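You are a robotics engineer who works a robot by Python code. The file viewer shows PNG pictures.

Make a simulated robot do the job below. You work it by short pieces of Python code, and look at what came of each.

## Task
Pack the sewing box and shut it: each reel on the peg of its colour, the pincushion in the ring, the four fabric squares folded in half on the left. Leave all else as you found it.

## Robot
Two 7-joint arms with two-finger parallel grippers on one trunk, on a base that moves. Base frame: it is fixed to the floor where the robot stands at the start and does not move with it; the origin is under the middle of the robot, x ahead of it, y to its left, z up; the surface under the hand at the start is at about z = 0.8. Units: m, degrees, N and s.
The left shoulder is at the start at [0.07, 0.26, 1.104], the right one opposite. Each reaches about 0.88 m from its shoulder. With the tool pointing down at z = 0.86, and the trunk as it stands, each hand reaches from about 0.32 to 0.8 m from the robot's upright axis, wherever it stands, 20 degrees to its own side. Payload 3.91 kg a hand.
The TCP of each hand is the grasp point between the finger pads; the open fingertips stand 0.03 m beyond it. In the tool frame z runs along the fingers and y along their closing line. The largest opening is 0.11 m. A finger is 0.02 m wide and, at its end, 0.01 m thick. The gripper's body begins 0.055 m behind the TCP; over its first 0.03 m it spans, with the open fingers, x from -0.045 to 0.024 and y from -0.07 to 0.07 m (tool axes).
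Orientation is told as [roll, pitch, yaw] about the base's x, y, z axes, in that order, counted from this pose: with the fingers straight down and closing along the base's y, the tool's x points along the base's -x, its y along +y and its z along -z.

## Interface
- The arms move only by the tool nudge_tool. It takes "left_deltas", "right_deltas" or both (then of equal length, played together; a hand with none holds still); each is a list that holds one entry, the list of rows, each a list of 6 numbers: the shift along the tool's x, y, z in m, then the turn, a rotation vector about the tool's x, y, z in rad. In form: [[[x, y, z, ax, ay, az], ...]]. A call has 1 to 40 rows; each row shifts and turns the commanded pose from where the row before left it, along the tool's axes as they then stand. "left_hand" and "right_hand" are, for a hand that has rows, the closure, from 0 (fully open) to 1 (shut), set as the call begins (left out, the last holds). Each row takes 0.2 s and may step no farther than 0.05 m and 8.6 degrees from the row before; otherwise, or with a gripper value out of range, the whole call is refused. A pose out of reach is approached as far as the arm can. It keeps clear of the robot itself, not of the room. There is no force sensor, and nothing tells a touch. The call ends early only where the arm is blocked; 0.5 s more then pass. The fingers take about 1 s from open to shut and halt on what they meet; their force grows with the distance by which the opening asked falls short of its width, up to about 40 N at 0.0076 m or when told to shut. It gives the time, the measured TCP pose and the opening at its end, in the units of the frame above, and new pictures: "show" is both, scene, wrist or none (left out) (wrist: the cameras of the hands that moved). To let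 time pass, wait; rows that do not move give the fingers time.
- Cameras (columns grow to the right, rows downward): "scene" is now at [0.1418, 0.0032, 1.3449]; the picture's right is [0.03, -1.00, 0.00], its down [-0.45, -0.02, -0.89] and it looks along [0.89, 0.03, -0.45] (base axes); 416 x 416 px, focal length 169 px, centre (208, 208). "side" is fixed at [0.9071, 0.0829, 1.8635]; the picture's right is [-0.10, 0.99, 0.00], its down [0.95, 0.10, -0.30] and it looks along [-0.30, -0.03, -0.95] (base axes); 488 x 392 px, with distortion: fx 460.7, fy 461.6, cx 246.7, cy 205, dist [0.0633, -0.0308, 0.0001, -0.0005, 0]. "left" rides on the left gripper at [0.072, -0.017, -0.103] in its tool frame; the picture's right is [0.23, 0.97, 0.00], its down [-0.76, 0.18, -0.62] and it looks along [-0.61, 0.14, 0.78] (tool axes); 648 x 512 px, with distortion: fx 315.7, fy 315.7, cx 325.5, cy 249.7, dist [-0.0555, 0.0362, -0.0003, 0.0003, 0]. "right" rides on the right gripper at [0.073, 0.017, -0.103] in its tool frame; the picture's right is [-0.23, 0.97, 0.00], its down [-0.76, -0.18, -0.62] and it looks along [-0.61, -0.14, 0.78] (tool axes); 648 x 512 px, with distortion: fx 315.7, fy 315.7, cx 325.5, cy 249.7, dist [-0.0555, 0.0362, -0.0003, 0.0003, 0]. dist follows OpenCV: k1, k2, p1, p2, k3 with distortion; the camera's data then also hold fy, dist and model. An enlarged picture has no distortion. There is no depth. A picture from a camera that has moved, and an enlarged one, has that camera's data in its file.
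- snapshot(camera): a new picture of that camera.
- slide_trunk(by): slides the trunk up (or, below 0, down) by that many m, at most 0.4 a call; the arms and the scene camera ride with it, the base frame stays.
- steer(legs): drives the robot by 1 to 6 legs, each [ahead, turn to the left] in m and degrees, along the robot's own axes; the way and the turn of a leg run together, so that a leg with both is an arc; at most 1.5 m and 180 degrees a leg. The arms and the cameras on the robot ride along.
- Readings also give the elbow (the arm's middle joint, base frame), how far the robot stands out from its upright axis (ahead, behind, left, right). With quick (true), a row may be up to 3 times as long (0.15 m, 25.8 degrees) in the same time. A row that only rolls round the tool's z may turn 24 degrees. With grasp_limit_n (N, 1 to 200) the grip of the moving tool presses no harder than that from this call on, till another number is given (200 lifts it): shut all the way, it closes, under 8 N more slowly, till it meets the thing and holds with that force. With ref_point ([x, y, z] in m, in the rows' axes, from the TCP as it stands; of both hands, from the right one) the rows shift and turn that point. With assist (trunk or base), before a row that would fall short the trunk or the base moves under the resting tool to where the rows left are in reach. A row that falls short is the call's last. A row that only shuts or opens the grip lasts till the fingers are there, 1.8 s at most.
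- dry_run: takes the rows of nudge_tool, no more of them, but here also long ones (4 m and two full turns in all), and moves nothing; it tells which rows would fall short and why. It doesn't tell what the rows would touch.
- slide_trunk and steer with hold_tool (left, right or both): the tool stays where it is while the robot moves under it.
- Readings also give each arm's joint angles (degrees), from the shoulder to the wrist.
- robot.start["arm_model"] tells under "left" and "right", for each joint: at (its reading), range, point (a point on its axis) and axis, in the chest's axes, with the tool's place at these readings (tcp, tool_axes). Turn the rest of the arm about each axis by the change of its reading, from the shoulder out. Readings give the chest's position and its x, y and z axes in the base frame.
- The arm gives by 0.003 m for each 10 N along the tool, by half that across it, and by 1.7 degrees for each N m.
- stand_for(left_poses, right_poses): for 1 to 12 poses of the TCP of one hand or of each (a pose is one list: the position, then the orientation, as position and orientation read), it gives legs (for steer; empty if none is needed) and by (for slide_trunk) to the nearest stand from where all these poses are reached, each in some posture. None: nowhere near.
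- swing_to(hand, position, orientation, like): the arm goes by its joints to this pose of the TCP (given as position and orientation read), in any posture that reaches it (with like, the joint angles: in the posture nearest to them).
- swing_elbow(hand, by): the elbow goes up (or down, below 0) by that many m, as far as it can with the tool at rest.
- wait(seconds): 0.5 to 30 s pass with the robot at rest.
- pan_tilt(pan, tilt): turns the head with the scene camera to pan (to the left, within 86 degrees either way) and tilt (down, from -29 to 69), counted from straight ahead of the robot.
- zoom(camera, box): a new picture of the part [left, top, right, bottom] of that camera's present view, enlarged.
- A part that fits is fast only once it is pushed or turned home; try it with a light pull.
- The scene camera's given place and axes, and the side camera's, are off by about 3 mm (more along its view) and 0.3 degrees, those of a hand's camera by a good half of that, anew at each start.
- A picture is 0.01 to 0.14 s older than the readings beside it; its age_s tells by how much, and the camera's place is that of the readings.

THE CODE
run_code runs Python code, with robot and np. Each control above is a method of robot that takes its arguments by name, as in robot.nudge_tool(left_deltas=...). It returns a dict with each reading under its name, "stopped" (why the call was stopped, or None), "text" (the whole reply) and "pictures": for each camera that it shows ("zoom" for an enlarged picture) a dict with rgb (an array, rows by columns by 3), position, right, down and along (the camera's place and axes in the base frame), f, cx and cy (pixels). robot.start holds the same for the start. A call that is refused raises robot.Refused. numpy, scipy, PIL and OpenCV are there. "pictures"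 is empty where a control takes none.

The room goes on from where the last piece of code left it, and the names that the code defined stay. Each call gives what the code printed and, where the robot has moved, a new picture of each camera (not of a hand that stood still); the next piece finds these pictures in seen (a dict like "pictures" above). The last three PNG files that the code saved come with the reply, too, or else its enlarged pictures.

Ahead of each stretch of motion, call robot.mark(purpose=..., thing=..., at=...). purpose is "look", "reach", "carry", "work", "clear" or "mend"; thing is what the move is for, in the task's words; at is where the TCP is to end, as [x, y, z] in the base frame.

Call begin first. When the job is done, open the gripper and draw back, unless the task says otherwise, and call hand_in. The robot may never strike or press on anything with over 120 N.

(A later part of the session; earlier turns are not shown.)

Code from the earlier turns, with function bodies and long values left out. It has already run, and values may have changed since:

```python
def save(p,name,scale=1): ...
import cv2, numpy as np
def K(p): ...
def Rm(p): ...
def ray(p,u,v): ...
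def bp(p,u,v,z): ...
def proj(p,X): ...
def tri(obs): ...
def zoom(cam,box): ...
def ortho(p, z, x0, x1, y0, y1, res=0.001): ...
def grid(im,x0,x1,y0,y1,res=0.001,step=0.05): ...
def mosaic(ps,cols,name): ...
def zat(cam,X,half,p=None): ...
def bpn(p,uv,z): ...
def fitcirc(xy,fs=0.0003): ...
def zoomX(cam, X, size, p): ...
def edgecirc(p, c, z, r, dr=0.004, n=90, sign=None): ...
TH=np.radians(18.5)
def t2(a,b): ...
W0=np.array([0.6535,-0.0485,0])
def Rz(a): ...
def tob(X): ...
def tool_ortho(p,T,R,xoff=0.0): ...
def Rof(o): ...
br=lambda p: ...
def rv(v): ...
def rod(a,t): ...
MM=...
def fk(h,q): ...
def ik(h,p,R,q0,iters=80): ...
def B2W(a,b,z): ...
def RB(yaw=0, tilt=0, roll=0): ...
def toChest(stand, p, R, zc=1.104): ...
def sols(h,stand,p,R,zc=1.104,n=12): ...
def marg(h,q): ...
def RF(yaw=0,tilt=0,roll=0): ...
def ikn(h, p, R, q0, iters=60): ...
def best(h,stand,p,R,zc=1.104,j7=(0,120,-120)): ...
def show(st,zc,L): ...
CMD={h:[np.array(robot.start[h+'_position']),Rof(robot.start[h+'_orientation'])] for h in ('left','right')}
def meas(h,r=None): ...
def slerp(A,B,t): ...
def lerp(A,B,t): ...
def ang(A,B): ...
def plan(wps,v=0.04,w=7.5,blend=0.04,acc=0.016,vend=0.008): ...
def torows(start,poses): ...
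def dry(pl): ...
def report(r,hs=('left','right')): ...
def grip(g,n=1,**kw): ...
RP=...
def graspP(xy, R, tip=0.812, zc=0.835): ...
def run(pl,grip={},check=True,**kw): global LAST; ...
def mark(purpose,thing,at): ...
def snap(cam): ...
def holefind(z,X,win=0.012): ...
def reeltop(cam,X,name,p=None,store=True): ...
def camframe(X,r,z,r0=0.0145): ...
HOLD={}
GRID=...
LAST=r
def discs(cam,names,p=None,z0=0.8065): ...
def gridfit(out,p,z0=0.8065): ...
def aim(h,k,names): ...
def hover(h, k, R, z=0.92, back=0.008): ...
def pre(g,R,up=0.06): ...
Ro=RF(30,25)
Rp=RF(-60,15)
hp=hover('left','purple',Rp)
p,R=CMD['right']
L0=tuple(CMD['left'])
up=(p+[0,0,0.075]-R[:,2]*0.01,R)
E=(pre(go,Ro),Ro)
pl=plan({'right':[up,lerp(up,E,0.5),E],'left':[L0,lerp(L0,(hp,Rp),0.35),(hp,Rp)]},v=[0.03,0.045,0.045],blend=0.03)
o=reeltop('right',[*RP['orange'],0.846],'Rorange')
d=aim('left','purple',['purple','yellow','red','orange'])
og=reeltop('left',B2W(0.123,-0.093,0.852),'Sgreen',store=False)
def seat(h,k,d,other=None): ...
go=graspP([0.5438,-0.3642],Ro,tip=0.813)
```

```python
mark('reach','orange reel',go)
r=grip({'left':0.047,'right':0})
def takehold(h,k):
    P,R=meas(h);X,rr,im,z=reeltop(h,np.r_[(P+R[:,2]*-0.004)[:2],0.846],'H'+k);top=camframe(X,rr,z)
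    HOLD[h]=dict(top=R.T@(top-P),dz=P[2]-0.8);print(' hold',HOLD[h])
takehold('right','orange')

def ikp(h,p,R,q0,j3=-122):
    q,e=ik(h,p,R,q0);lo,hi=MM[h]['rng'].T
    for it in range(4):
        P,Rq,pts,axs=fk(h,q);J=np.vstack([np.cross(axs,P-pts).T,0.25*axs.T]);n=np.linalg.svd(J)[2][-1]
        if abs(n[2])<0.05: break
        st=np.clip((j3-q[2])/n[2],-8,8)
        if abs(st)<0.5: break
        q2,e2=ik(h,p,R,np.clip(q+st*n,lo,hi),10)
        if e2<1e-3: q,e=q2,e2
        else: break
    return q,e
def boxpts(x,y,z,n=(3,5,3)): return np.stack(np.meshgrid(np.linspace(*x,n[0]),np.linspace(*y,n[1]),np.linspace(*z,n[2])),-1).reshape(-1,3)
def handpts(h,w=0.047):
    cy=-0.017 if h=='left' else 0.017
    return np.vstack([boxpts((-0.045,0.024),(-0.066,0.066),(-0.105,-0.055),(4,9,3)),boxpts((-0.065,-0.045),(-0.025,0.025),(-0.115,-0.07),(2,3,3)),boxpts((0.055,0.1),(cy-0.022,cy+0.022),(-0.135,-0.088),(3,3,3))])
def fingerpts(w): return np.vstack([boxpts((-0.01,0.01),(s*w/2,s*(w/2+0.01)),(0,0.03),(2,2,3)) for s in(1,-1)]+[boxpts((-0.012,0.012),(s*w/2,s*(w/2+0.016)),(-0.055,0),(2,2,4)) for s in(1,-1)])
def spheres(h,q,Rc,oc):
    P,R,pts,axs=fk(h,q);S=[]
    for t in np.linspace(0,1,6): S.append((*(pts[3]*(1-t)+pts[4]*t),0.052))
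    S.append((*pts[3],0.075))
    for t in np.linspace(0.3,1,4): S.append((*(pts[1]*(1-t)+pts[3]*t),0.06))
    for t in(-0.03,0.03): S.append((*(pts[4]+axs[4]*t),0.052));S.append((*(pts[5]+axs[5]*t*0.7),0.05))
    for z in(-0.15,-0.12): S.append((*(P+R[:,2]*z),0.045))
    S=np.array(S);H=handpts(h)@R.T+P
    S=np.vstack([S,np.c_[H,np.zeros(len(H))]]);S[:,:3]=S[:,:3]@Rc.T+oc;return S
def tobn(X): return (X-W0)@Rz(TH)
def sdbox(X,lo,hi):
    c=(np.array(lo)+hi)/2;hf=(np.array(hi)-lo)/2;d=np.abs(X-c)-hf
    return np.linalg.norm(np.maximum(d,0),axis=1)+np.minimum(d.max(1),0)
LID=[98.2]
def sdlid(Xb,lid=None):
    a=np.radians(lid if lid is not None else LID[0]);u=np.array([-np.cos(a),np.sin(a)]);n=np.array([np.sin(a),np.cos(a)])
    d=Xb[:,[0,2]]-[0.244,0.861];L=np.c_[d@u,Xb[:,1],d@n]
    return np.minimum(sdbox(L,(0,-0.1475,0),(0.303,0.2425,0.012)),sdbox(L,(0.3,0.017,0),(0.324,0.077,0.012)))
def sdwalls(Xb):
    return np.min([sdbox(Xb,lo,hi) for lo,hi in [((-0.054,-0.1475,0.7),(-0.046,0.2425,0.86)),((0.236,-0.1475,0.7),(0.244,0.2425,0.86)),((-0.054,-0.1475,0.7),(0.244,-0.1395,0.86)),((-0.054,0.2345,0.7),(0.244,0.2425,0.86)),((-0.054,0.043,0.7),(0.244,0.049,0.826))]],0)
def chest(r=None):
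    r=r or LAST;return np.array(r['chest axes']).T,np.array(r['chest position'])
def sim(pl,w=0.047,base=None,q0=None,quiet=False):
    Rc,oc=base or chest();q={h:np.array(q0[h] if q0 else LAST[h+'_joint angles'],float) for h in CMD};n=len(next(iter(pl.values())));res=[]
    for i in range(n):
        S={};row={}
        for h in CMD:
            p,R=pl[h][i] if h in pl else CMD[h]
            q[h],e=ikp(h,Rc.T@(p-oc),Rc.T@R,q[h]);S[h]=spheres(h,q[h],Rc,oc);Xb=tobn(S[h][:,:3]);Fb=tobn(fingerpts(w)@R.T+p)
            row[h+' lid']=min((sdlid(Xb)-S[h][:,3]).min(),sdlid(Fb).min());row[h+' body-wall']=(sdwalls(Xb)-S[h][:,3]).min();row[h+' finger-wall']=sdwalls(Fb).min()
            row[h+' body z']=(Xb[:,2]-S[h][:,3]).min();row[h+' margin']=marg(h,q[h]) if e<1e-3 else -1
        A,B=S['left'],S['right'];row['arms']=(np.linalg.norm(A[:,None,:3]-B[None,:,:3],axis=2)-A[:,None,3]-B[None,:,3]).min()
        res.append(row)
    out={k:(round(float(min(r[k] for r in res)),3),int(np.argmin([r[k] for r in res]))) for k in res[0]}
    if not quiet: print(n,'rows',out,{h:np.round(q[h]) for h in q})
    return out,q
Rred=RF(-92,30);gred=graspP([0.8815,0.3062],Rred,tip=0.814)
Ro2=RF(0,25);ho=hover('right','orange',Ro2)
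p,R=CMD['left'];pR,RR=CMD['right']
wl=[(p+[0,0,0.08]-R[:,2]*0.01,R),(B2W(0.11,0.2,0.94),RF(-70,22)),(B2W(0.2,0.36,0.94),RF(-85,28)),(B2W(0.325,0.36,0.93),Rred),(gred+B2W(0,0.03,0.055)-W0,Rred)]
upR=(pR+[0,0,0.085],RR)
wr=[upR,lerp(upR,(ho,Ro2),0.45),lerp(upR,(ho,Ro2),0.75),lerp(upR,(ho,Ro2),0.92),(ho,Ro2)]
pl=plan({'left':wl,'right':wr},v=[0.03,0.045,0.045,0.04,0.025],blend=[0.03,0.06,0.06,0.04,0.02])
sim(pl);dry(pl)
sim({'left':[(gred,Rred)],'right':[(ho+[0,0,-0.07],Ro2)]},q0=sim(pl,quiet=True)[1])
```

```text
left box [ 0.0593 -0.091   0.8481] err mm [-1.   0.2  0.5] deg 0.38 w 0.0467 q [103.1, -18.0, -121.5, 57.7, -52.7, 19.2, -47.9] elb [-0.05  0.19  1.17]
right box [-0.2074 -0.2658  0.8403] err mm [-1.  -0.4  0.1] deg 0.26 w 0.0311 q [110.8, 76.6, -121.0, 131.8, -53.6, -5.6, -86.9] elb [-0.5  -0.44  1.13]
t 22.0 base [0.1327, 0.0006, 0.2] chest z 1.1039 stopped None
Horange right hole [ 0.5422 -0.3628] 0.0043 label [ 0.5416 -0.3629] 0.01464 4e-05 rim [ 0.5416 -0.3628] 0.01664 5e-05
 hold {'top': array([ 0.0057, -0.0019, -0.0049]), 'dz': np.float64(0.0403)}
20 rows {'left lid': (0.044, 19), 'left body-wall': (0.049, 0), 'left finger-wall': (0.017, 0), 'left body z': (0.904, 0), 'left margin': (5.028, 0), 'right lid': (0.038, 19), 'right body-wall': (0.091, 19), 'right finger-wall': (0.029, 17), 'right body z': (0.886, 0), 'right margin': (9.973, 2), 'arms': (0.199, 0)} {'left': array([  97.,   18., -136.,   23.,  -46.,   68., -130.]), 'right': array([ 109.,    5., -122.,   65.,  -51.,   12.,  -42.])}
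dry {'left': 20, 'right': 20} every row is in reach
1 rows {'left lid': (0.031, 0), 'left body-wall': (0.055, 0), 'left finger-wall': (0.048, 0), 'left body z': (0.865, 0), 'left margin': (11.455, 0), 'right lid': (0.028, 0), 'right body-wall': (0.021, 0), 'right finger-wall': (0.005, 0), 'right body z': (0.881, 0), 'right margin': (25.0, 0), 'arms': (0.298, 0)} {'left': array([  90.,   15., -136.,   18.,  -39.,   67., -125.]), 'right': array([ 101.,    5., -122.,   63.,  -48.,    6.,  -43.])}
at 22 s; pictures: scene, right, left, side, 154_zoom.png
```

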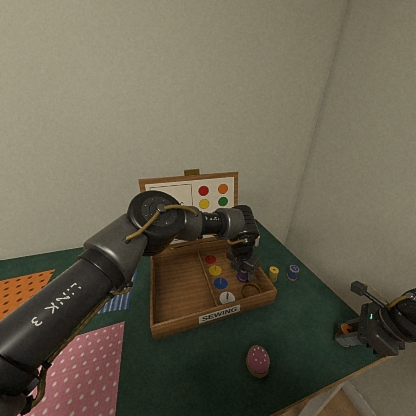

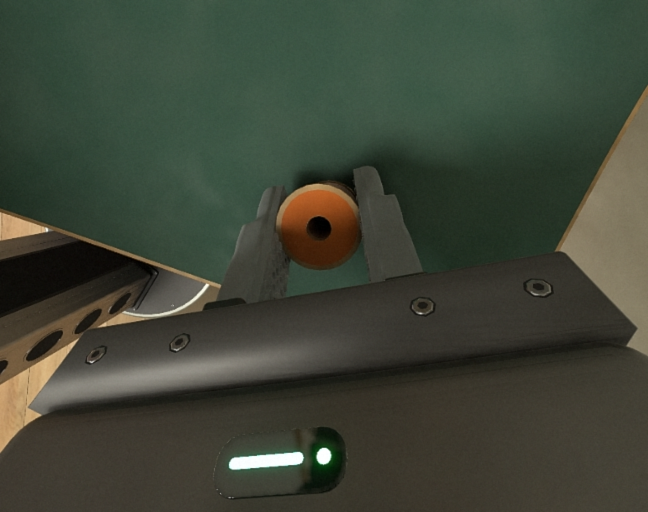

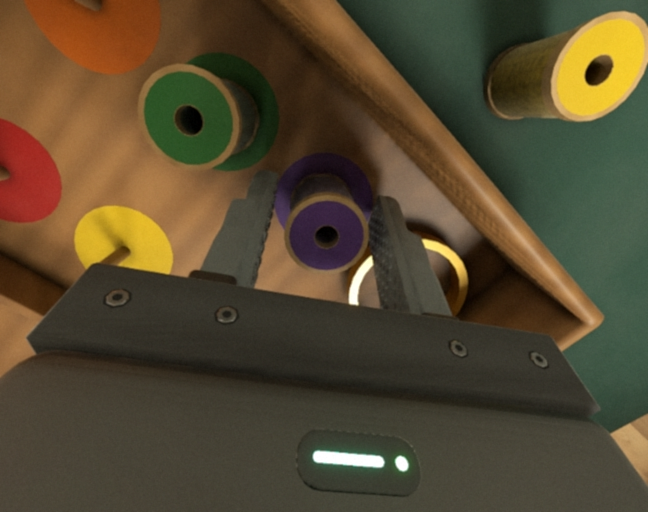

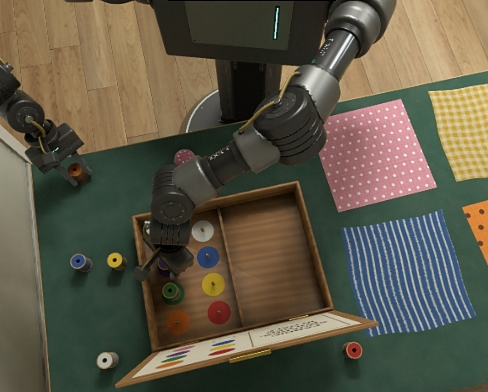

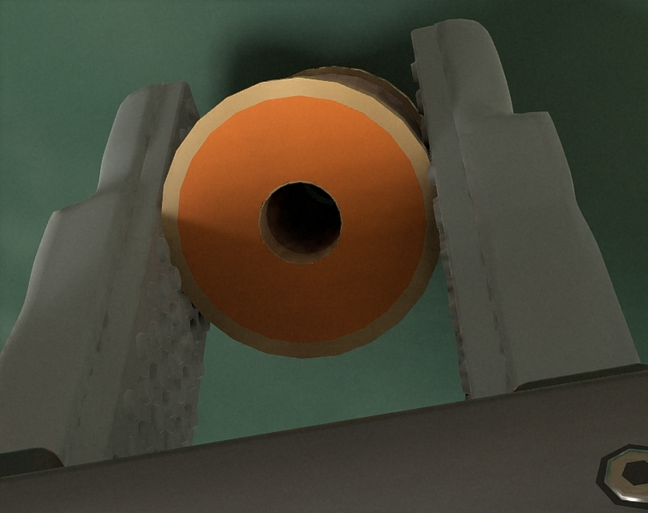

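```python
mark('carry','orange reel',ho)
r=run(pl)
d=aim('right','orange',['orange','red','yellow'])
ored=reeltop('left',[0.8815,0.3062,0.845],'Rred');print(camframe(ored[0],ored[1],ored[3]))
def showbottom(h,name='b.png'):
    P,R=meas(h);X,rr,im,z=reeltop(h,P+R@HOLD[h]['top'],'x',store=False);top=camframe(X,rr,z);im=z['rgb'].copy()
    a=np.linspace(0,2*np.pi,120)
    for dz,col in((-0.042,(0,255,255)),(-0.046,(255,0,255))):
        for u,v in proj(z,top+np.c_[0.0165*np.cos(a),0.0165*np.sin(a),np.full(120,dz)]): cv2.circle(im,(int(round(u)),int(round(v))),1,col,-1)
    save(im,name,1.5)
showbottom('right')
```

```text
left box [0.3278 0.2977 0.8956] err mm [-1.3  0.4  0.6] deg 0.14 w 0.0467 q [98.9, 21.1, -135.8, 30.2, -41.1, 63.9, -125.2] elb [0.05 0.43 1.14]
right box [ 0.177  -0.0947  0.9211] err mm [-1.8 -0.   1.1] deg 0.28 w 0.0308 q [105.0, 6.8, -112.3, 63.1, -58.4, 6.4, -47.9] elb [-0.15 -0.19  1.19]
t 26.7 base [0.1326, 0.0006, 0.2] chest z 1.1045 stopped None
Horange right hole [ 0.8539 -0.0799] 0.00448 label [ 0.8536 -0.08  ] 0.0145 4e-05 rim [ 0.8537 -0.0801] 0.01652 9e-05
 top in tool [ 0.0054 -0.0013 -0.005 ] was [ 0.0057 -0.0019 -0.0049]
 disc orange [ 0.8625 -0.077 ] box [ 0.1892 -0.0933] 0.0262 inl 0.52
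 disc red [0.833 0.012] box [0.1894 0.0004] 0.02614 inl 0.90
 disc yellow [ 0.7772 -0.0091] box [ 0.1298 -0.0019] 0.02299 inl 0.16
 white peg at [ 0.6511 -0.0497] floor z 0.808
 shift to seat [ 0.0091  0.003  -0.0749] TCP z then 0.8462128667180876 by table 0.8468
Rred left hole [0.8821 0.3039] 0.00463 label [0.8821 0.3039] 0.01439 4e-05 rim [0.8821 0.3039] 0.01643 4e-05
[0.8821 0.3037 0.8436]
x right hole [ 0.8538 -0.0799] 0.00447 label [ 0.8536 -0.08  ] 0.0145 3e-05 rim [ 0.8537 -0.0801] 0.01652 9e-05
at 27 s; pictures: scene, right, left, side, a.png, b.png
```

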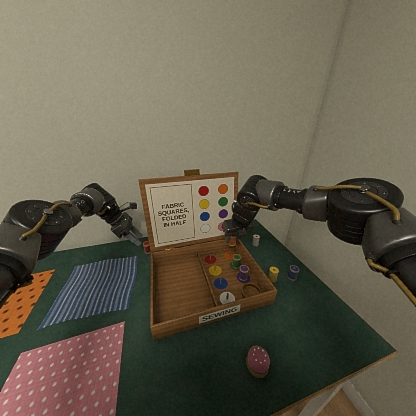

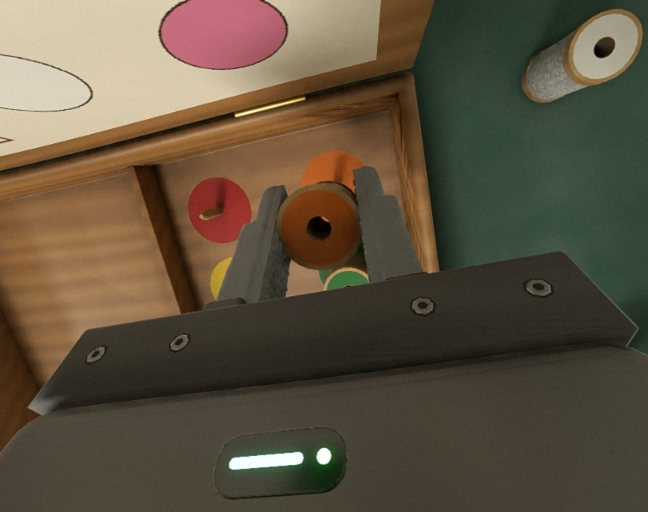

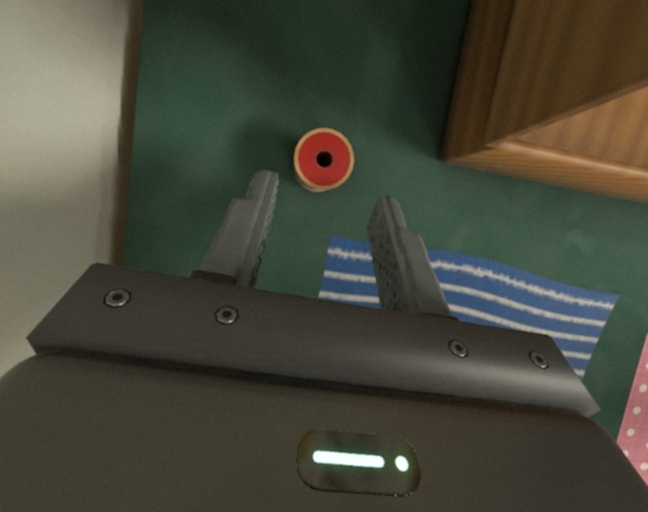

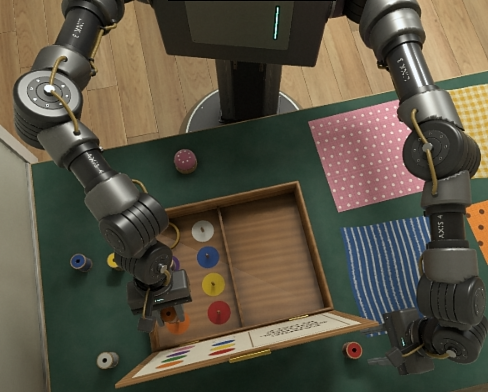

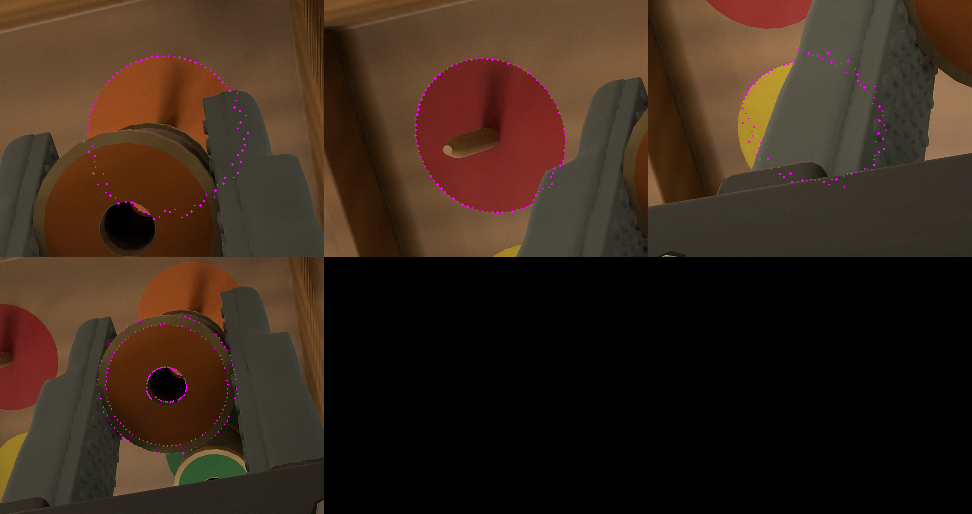

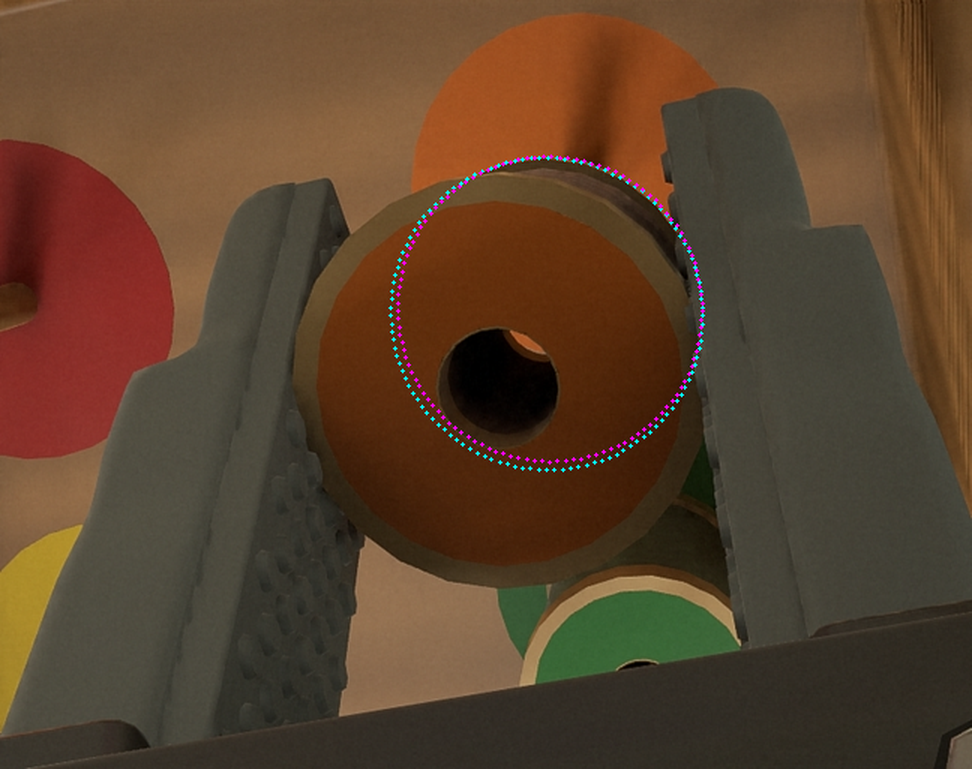

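```python
CMD['left'][0]=CMD['left'][0]+[-0.0012,0.0002,0.0005];CMD['right'][0]=CMD['right'][0]+[-0.0012,-0.0003,0.0007]
gred=graspP([0.8823,0.3040],Rred,tip=0.814,zc=0.837)
seat('right','orange',d,('left',(gred,Rred)))
```

```text
right box [ 0.1872 -0.095   0.8486] err mm [0.1 0.2 0.8] deg 0.32 w 0.0308 q [97.7, 5.0, -114.5, 58.3, -53.1, 3.4, -50.3] elb [-0.14 -0.18  1.14]
left box [0.3289 0.2635 0.8403] err mm [-0.   0.   0.3] deg 0.14 w 0.0467 q [91.6, 16.6, -135.6, 23.9, -34.5, 63.3, -120.5] elb [0.05 0.4  1.09]
t 28.4 base [0.1327, 0.0006, 0.2] chest z 1.1045 stopped None
Sorange right hole [ 0.8642 -0.0772] 0.00427 label [ 0.8636 -0.0769] 0.01451 3e-05 rim [ 0.8636 -0.0769] 0.01649 4e-05
 top in tool [ 0.0056 -0.0014 -0.005 ] was [ 0.0057 -0.0019 -0.0049] top [ 0.1902 -0.0936  0.8555]
at 28 s; pictures: scene, right, left, side, 172_zoom.png
```

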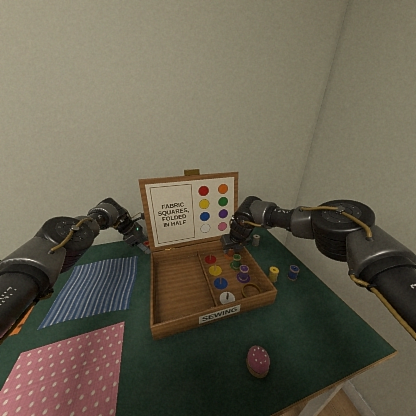

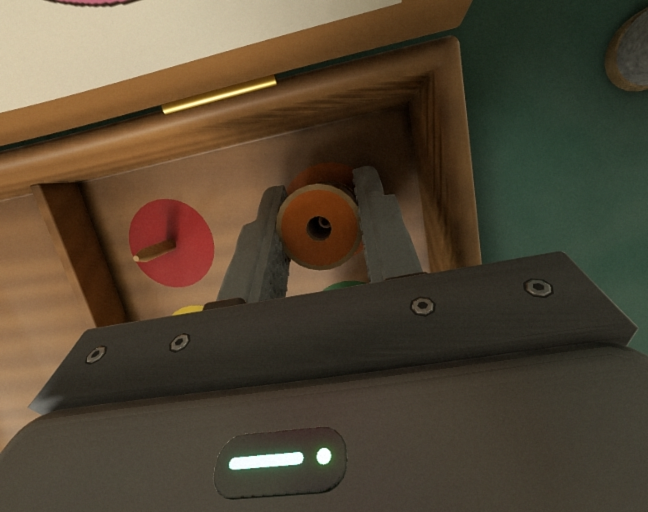

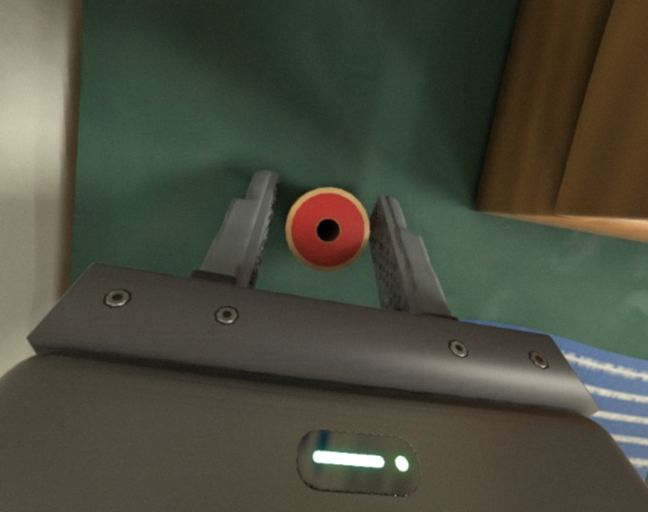

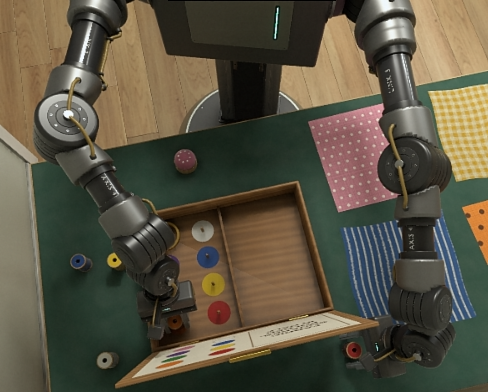

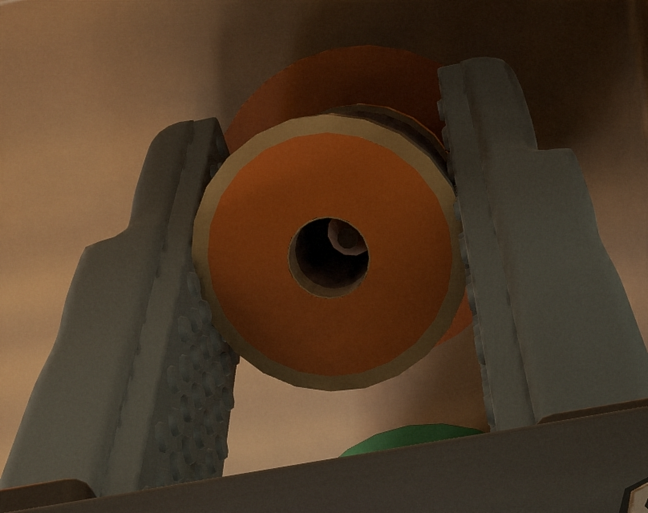

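```python
mark('reach','red reel',gred)
r=grip({'left':0,'right':0.044})
takehold('left','red')
Ry=RF(-5,15);gy=graspP([0.7455,-0.2305],Ry)
Rr3=RF(-25,30);hr=hover('left','red',Rr3,back=0.008)+B2W(-0.003,0,0)-W0
p,R=CMD['left'];pR,RR=CMD['right']
wl=[(p+B2W(0,0.012,0.05)-W0,R),(B2W(0.322,0.37,0.925),R),(B2W(0.17,0.36,0.93),RF(-75,30)),(B2W(0.13,0.16,0.93),RF(-45,30)),(hr,Rr3)]
upR=(pR+[0,0,0.075]-RR[:,2]*0.012,RR);E=(pre(gy,Ry),Ry)
wr=[lerp((pR,RR),upR,0.7),lerp(upR,E,0.15),lerp(upR,E,0.55),lerp(upR,E,0.9),E]
pl=plan({'left':wl,'right':wr},v=[0.025,0.04,0.045,0.045,0.04],blend=[0.02,0.05,0.06,0.06,0.02])
s_,q_=sim(pl,w=0.044);dry(pl)
sim({'left':[(hr+B2W(0.008,0,-0.072)-W0,Rr3)],'right':[(gy,Ry)]},q0=q_,w=0.044)
```

```text
left box [0.3291 0.2629 0.8406] err mm [ 0.4 -0.4  0.6] deg 0.14 w 0.032 q [91.5, 16.3, -136.1, 23.3, -34.1, 63.9, -120.0] elb [0.05 0.4  1.09]
right box [ 0.1874 -0.0954  0.8482] err mm [ 0.4 -0.1  0.4] deg 0.10 w 0.0439 q [97.6, 4.9, -114.5, 58.1, -53.2, 3.4, -50.2] elb [-0.14 -0.18  1.14]
t 29.8 base [0.1327, 0.0006, 0.2] chest z 1.1045 stopped None
Hred left hole [0.8829 0.3025] 0.0046 label [0.8829 0.3025] 0.01432 3e-05 rim [0.8829 0.3025] 0.01631 4e-05
 hold {'top': array([ 0.0043,  0.0004, -0.002 ]), 'dz': np.float64(0.04059999999999997)}
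18 rows {'left lid': (0.031, 0), 'left body-wall': (0.064, 0), 'left finger-wall': (0.039, 10), 'left body z': (0.877, 0), 'left margin': (11.779, 0), 'right lid': (0.022, 0), 'right body-wall': (0.033, 0), 'right finger-wall': (0.006, 0), 'right body z': (0.893, 0), 'right margin': (24.615, 17), 'arms': (0.121, 17)} {'left': array([ 111.,   -4., -122.,   71.,  -54.,    2.,  -18.]), 'right': array([ 116.,   28., -122.,   97.,  -59.,    9.,  -35.])}
dry {'left': 18, 'right': 18} every row is in reach
1 rows {'left lid': (0.02, 0), 'left body-wall': (0.047, 0), 'left finger-wall': (0.01, 0), 'left body z': (0.873, 0), 'left margin': (19.336, 0), 'right lid': (0.163, 0), 'right body-wall': (0.022, 0), 'right finger-wall': (0.015, 0), 'right body z': (0.882, 0), 'right margin': (25.005, 0), 'arms': (0.123, 0)} {'left': array([ 102.,   -4., -122.,   67.,  -52.,   -5.,  -22.]), 'right': array([ 107.,   28., -122.,   94.,  -56.,    1.,  -38.])}
at 30 s; pictures: scene, right, left, side, 176_zoom.png
```

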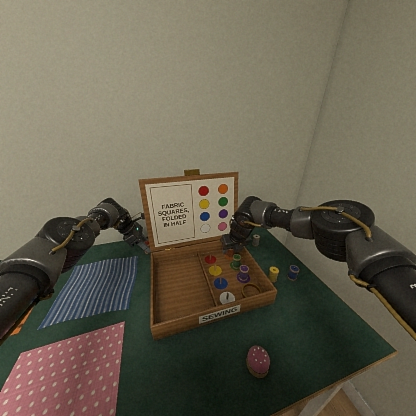

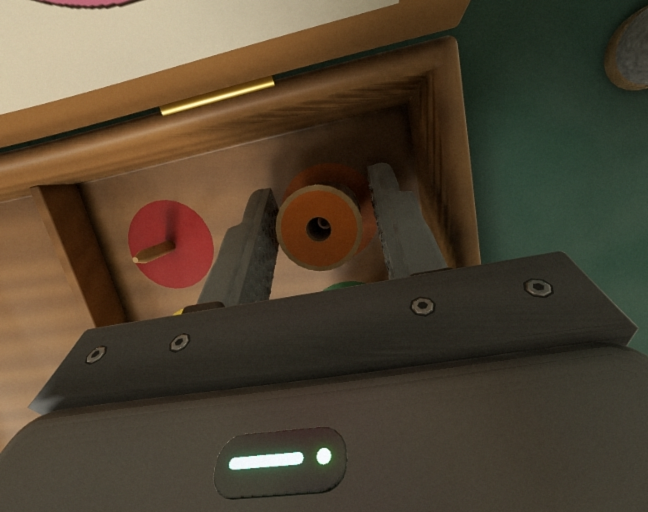

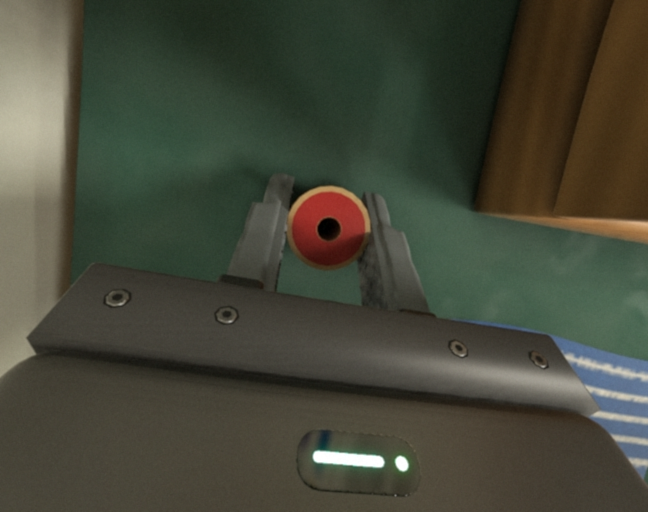

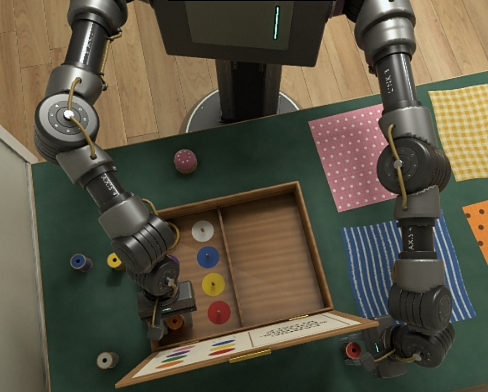

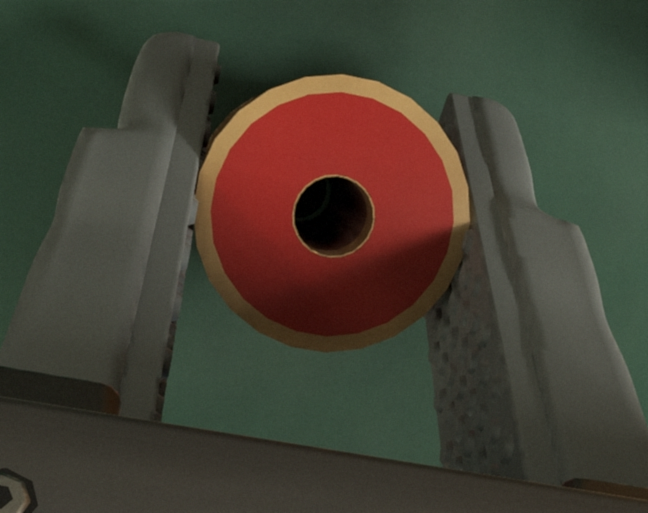

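```python
hr=hover('left','red',Rr3,back=0.022)+B2W(-0.003,0,0)-W0
wl[-1]=(hr,Rr3)
pl=plan({'left':wl,'right':wr},v=[0.025,0.04,0.045,0.045,0.04],blend=[0.02,0.05,0.06,0.06,0.02])
mark('carry','red reel',hr)
r=run(pl)
d=aim('left','red',['red','yellow'])
oy=reeltop('right',[0.7455,-0.2305,0.847],'Ryellow');print(camframe(oy[0],oy[1],oy[3]))
ob=reeltop('right',[0.756,-0.31,0.847],'Rblue');print(camframe(ob[0],ob[1],ob[3]))
oo=reeltop('left',B2W(0.186,-0.093,0.852),'Sorange',store=False);print('orange top',tob(camframe(oo[0],oo[1],oo[3])))
showbottom('left')
```

```text
left box [0.1643 0.0103 0.9201] err mm [-0.2 -0.3  0.1] deg 0.14 w 0.032 q [102.8, 1.2, -103.4, 72.2, -68.5, -11.1, -25.2] elb [0.01 0.3  1.18]
right box [ 0.023  -0.2008  0.9197] err mm [ 0.1  0.5 -0.6] deg 0.10 w 0.0439 q [110.7, 30.6, -111.3, 95.3, -68.2, 5.0, -38.6] elb [-0.24 -0.32  1.21]
t 33.7 base [0.1326, 0.0006, 0.2] chest z 1.1046 stopped None
Hred left hole [0.8087 0.0128] 0.00475 label [0.8087 0.0128] 0.01446 3e-05 rim [0.8088 0.0128] 0.01645 5e-05
 top in tool [ 0.0041  0.0004 -0.0016] was [ 0.0043  0.0004 -0.002 ]
 disc red [0.831  0.0098] box [ 0.1869 -0.0011] 0.0256 inl 0.60
 disc yellow [ 0.7736 -0.0105] box [ 0.126  -0.0021] 0.0283 inl 0.26
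 white peg at [ 0.6492 -0.0515] floor z 0.8028
 shift to seat [ 0.0225 -0.0032 -0.0758] TCP z then 0.8442626261934468 by table 0.8471
Ryellow right hole [ 0.7457 -0.2301] 0.00471 label [ 0.7456 -0.2301] 0.01448 3e-05 rim [ 0.7457 -0.2301] 0.01648 4e-05
[ 0.7456 -0.2301  0.8467]
Rblue right hole [ 0.756  -0.3098] 0.0047 label [ 0.756  -0.3097] 0.01444 4e-05 rim [ 0.756  -0.3097] 0.01645 5e-05
[ 0.7559 -0.31    0.8463]
Sorange left hole [ 0.8612 -0.0785] 0.00467 label [ 0.8612 -0.0785] 0.01448 3e-05 rim [ 0.8612 -0.0785] 0.01648 4e-05
orange top [ 0.1875 -0.0945  0.8518]
x left hole [0.8086 0.0128] 0.00477 label [0.8087 0.0128] 0.01445 3e-05 rim [0.8088 0.0128] 0.01645 6e-05
at 34 s; pictures: scene, right, left, side, a.png, b.png
```

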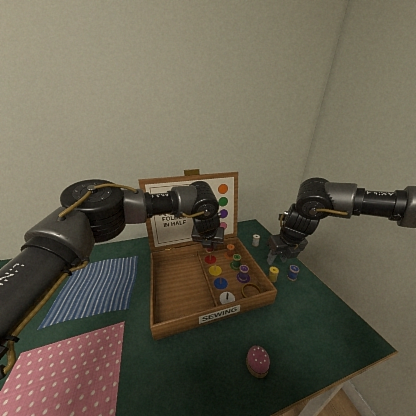

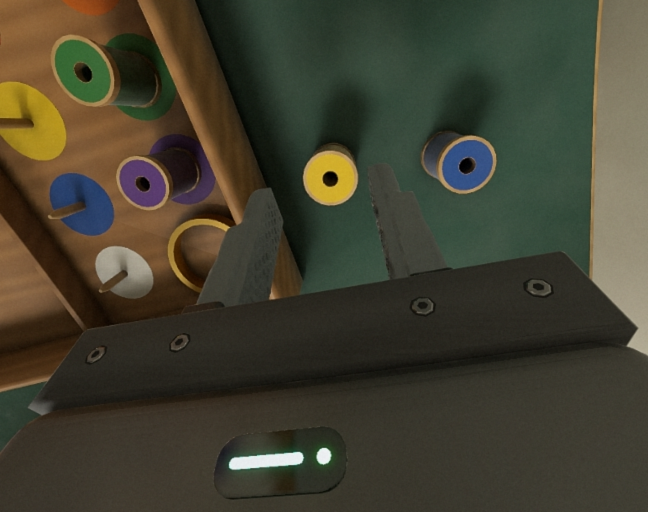

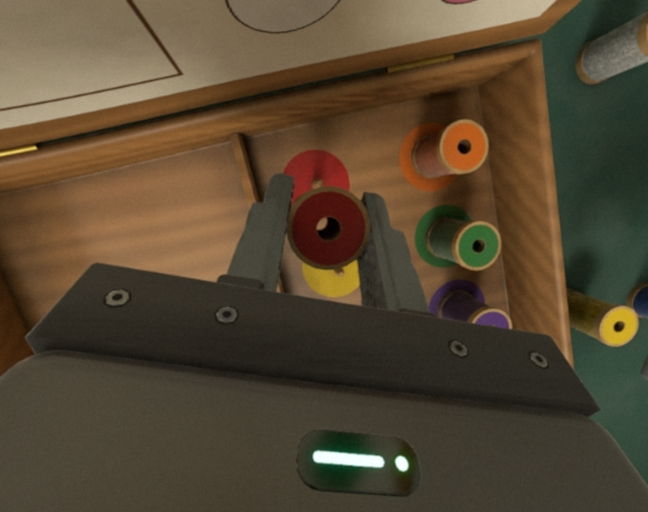

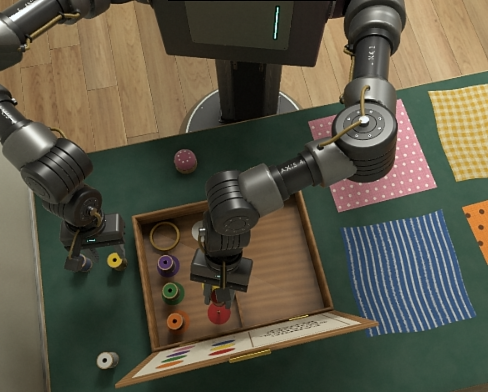

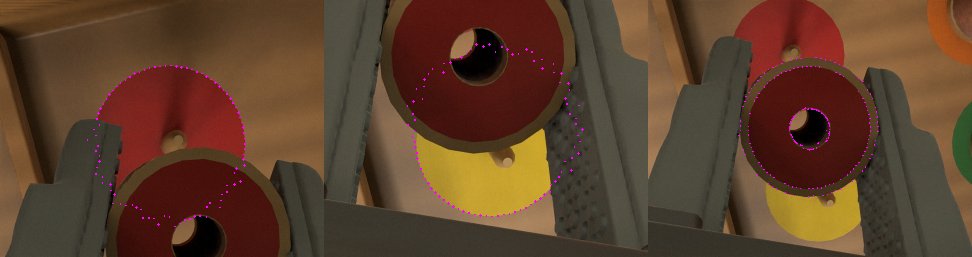

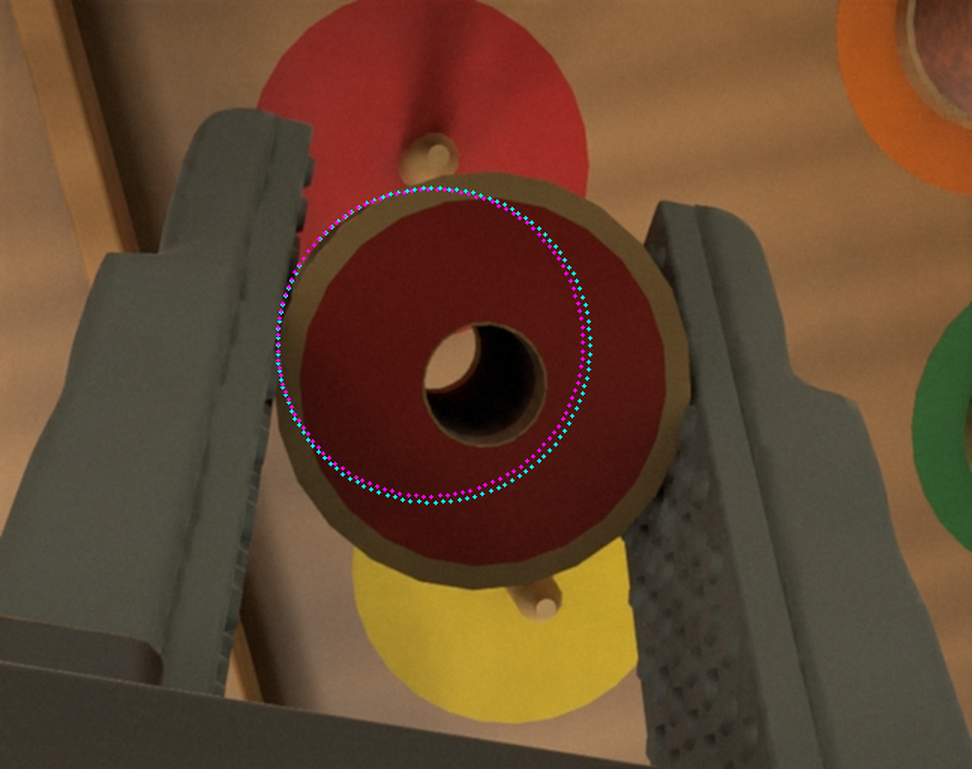

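```python
d[2]=-0.0738
gy=graspP([0.7460,-0.2293],Ry)
seat('left','red',d,('right',(gy,Ry)))
```

```text
left box [0.185  0.0003 0.8484] err mm [0.1 0.1 0.2] deg 0.20 w 0.032 q [96.2, -1.5, -108.9, 63.8, -60.2, -12.1, -30.4] elb [0.01 0.28 1.13]
right box [ 0.0287 -0.2007  0.8407] err mm [-0.  -0.  -0.3] deg 0.16 w 0.0439 q [102.8, 29.6, -114.5, 93.0, -61.5, -1.2, -40.1] elb [-0.23 -0.32  1.17]
t 35.6 base [0.1327, 0.0006, 0.2] chest z 1.1035 stopped None
Sred left hole [0.8315 0.0098] 0.00468 label [0.8315 0.0098] 0.01448 4e-05 rim [0.8316 0.0098] 0.01649 5e-05
 top in tool [ 0.0043  0.0004 -0.0018] was [ 0.0043  0.0004 -0.002 ] top [ 0.1873 -0.0012  0.8521]
at 36 s; pictures: scene, right, left, side, 197_zoom.png
```

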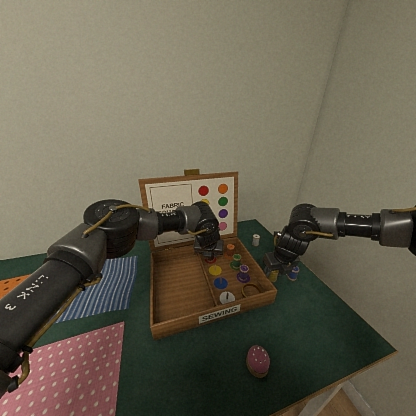

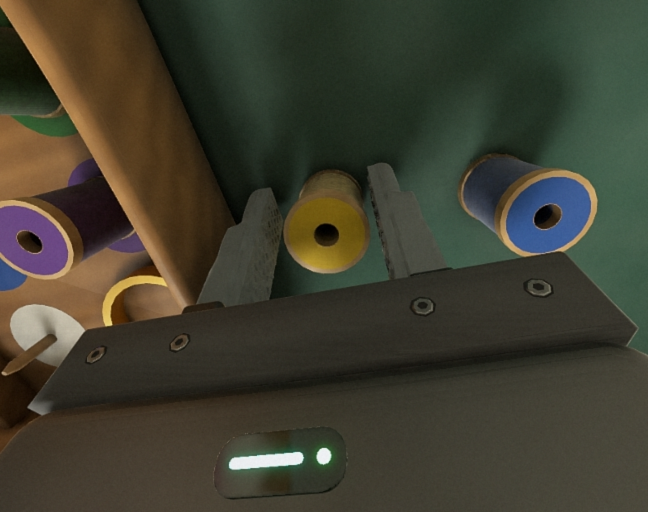

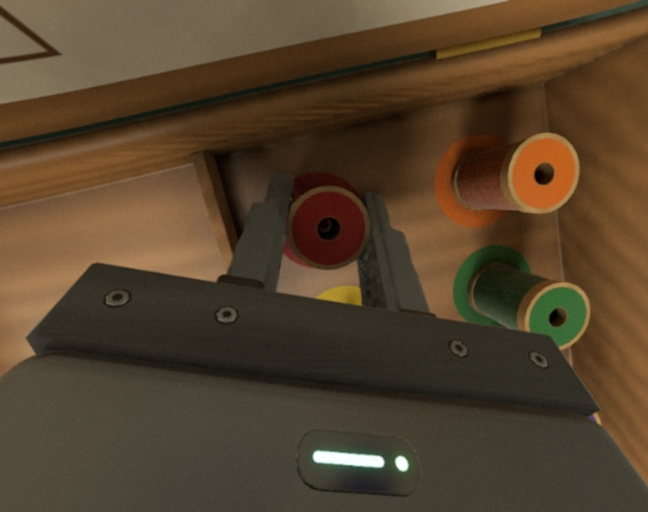

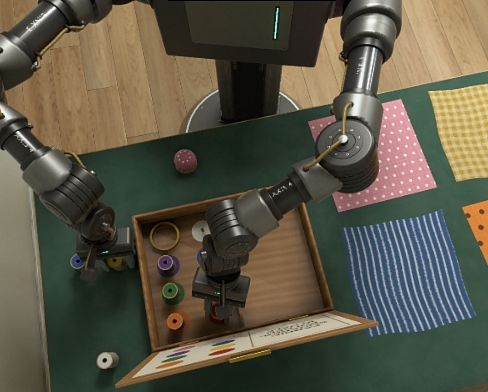

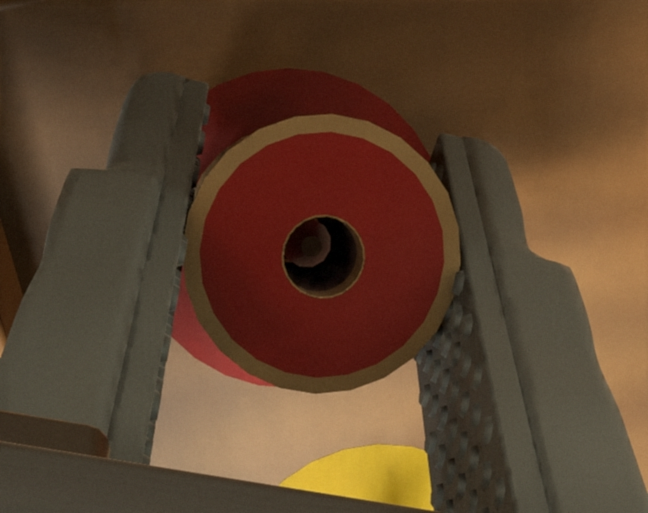

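```python
mark('reach','yellow reel',gy)
r=grip({'left':0.045,'right':0})
takehold('right','yellow')
Ry2=RF(10,15);hy=hover('right','yellow',Ry2,back=0.012)
p,R=CMD['left'];pR,RR=CMD['right']
upL=(p+[0,0,0.075]-R[:,2]*0.015,R);EL=(B2W(0.02,0.5,1.0),RF(-25,20))
upR=(pR+[0,0,0.085],RR)
pl=plan({'left':[upL,lerp(upL,EL,0.6),EL],'right':[upR,lerp(upR,(hy,Ry2),0.4),(hy,Ry2)]},v=[0.03,0.045,0.045],blend=[0.02,0.04,0.02])
s_,q_=sim(pl,w=0.045)
assert s_['arms'][0]>0.05 and s_['left lid'][0]>0.015
mark('carry','yellow reel',hy)
r=run(pl)
d=aim('right','yellow',['yellow','blue'])
for k in ('red','orange','green'):
    oo=reeltop('right',B2W(*GRID[k],0.855)+[-0.002,-0.001,0],'S'+k,store=False);print(k,'top',tob(camframe(oo[0],oo[1],oo[3])))
```

```text
left box [0.1852 0.0003 0.8481] err mm [ 0.3  0.1 -0.1] deg 0.28 w 0.0451 q [96.2, -1.5, -108.9, 63.7, -60.2, -12.1, -30.4] elb [0.01 0.28 1.13]
right box [ 0.0292 -0.2012  0.8411] err mm [ 0.6 -0.3  0.1] deg 0.16 w 0.0308 q [102.9, 29.6, -114.5, 92.8, -61.5, -1.1, -40.2] elb [-0.23 -0.32  1.17]
t 36.8 base [0.1327, 0.0006, 0.2] chest z 1.1035 stopped None
Hyellow right hole [ 0.745  -0.2284] 0.0048 label [ 0.745  -0.2284] 0.01472 4e-05 rim [ 0.745  -0.2284] 0.01675 6e-05
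 hold {'top': array([ 0.0027, -0.0013, -0.0061]), 'dz': np.float64(0.041099999999999914)}
16 rows {'left lid': (0.024, 0), 'left body-wall': (0.063, 0), 'left finger-wall': (0.017, 0), 'left body z': (0.889, 0), 'left margin': (0.077, 15), 'right lid': (0.075, 15), 'right body-wall': (0.038, 0), 'right finger-wall': (0.014, 0), 'right body z': (0.898, 0), 'right margin': (22.423, 15), 'arms': (0.117, 0)} {'left': array([ 154.,   75., -128.,  139.,  -84.,   12.,  -35.]), 'right': array([ 114.,   -1., -122.,   76.,  -54.,   19.,  -37.])}
left box [0.0201 0.5002 1.    ] err mm [0.1 0.2 0. ] deg 0.14 w 0.0451 q [155.0, 74.9, -128.2, 138.8, -83.7, 12.3, -35.2] elb [-0.15  0.75  1.21]
right box [ 0.113  -0.0035  0.9202] err mm [-0.3  0.2  0.2] deg 0.22 w 0.0306 q [107.6, 1.9, -109.1, 73.0, -66.0, 11.8, -44.4] elb [-0.14 -0.16  1.21]
t 40.5 base [0.1327, 0.0006, 0.2] chest z 1.1038 stopped None
Hyellow right hole [ 0.7622 -0.0142] 0.00473 label [ 0.7622 -0.0142] 0.0145 3e-05 rim [ 0.7622 -0.0142] 0.01644 6e-05
 top in tool [ 0.0028 -0.0014 -0.0061] was [ 0.0027 -0.0013 -0.0061]
 disc yellow [ 0.7726 -0.0085] box [0.1257 0.0001] 0.02604 inl 0.71
 disc blue [ 0.7136 -0.0246] box [0.0646 0.0036] 0.03045 inl 0.31
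 white peg at [ 0.6513 -0.0491] floor z 0.8069
 shift to seat [ 0.0106  0.0057 -0.0749] TCP z then 0.8452735280343175 by table 0.8475999999999999
Sred right hole [0.834  0.0121] 0.00469 label [0.834  0.0121] 0.01446 4e-05 rim [0.8339 0.0121] 0.01654 7e-05
red top [0.1905 0.0003 0.8545]
Sorange right hole [ 0.8635 -0.0764] 0.00468 label [ 0.8635 -0.0764] 0.01441 4e-05 rim [ 0.8635 -0.0764] 0.01641 6e-05
orange top [ 0.1905 -0.0936  0.8538]
Sgreen right hole [ 0.8014 -0.0964] 0.0047 label [ 0.8013 -0.0963] 0.01443 4e-05 rim [ 0.8013 -0.0963] 0.01641 4e-05
green top [ 0.1249 -0.0927  0.8541]
at 41 s; pictures: scene, right, left, side, a.png
```

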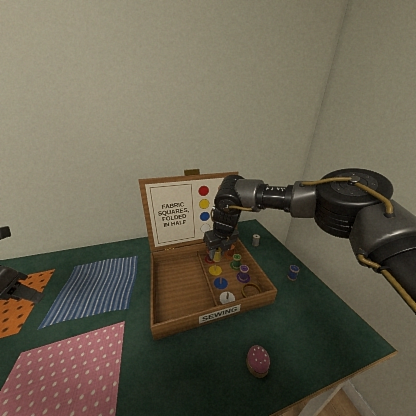

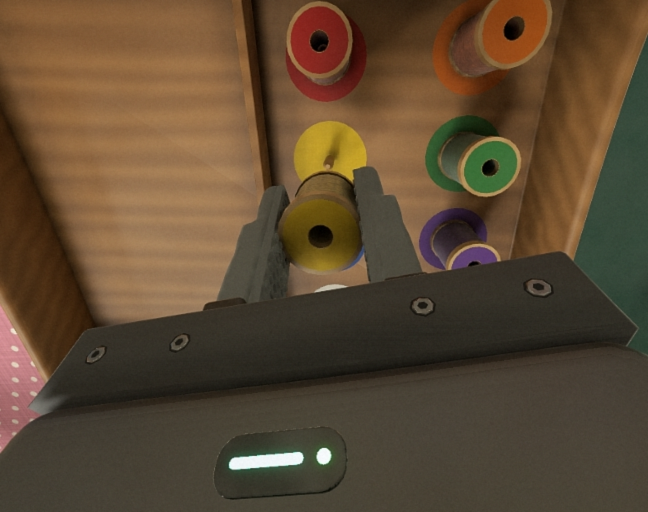

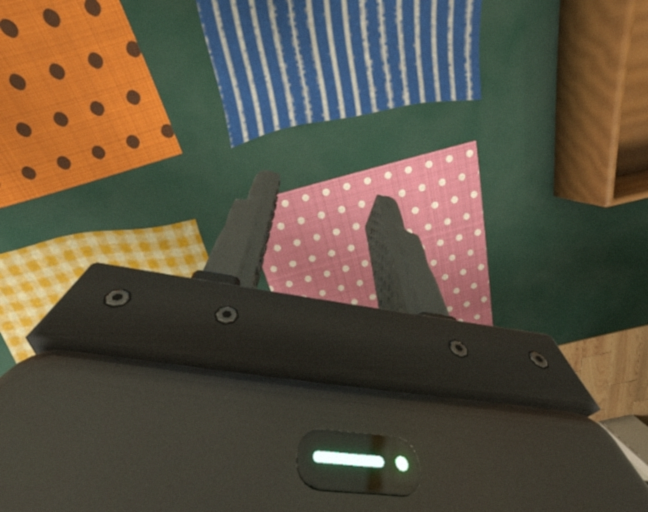

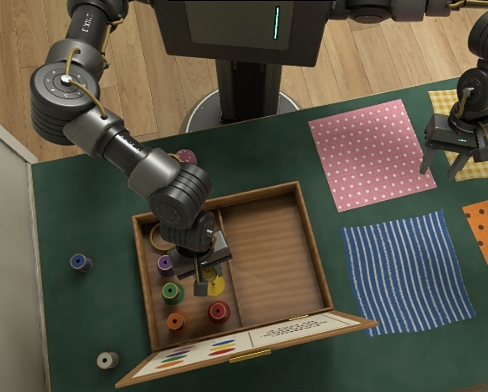

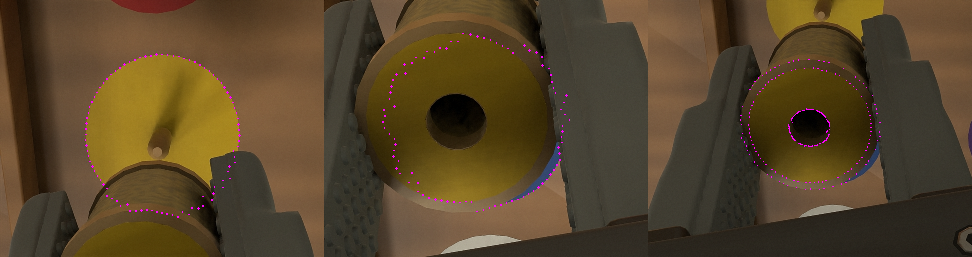

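```python
d[2]=-0.0745
seat('right','yellow',d)
```

```text
right box [ 0.1253 -0.0011  0.8484] err mm [0.1 0.7 0.9] deg 0.12 w 0.0308 q [100.3, -0.3, -112.3, 68.1, -61.3, 7.8, -46.8] elb [-0.13 -0.15  1.16]
t 42.2 base [0.1327, 0.0006, 0.2] chest z 1.1038 stopped None
Syellow right hole [ 0.7729 -0.008 ] 0.00475 label [ 0.7729 -0.0079] 0.01451 4e-05 rim [ 0.773  -0.0079] 0.0165 7e-05
 top in tool [ 0.0028 -0.0015 -0.0062] was [ 0.0027 -0.0013 -0.0061] top [0.1262 0.0006 0.8551]
at 42 s; pictures: scene, right, side, 218_zoom.png
```

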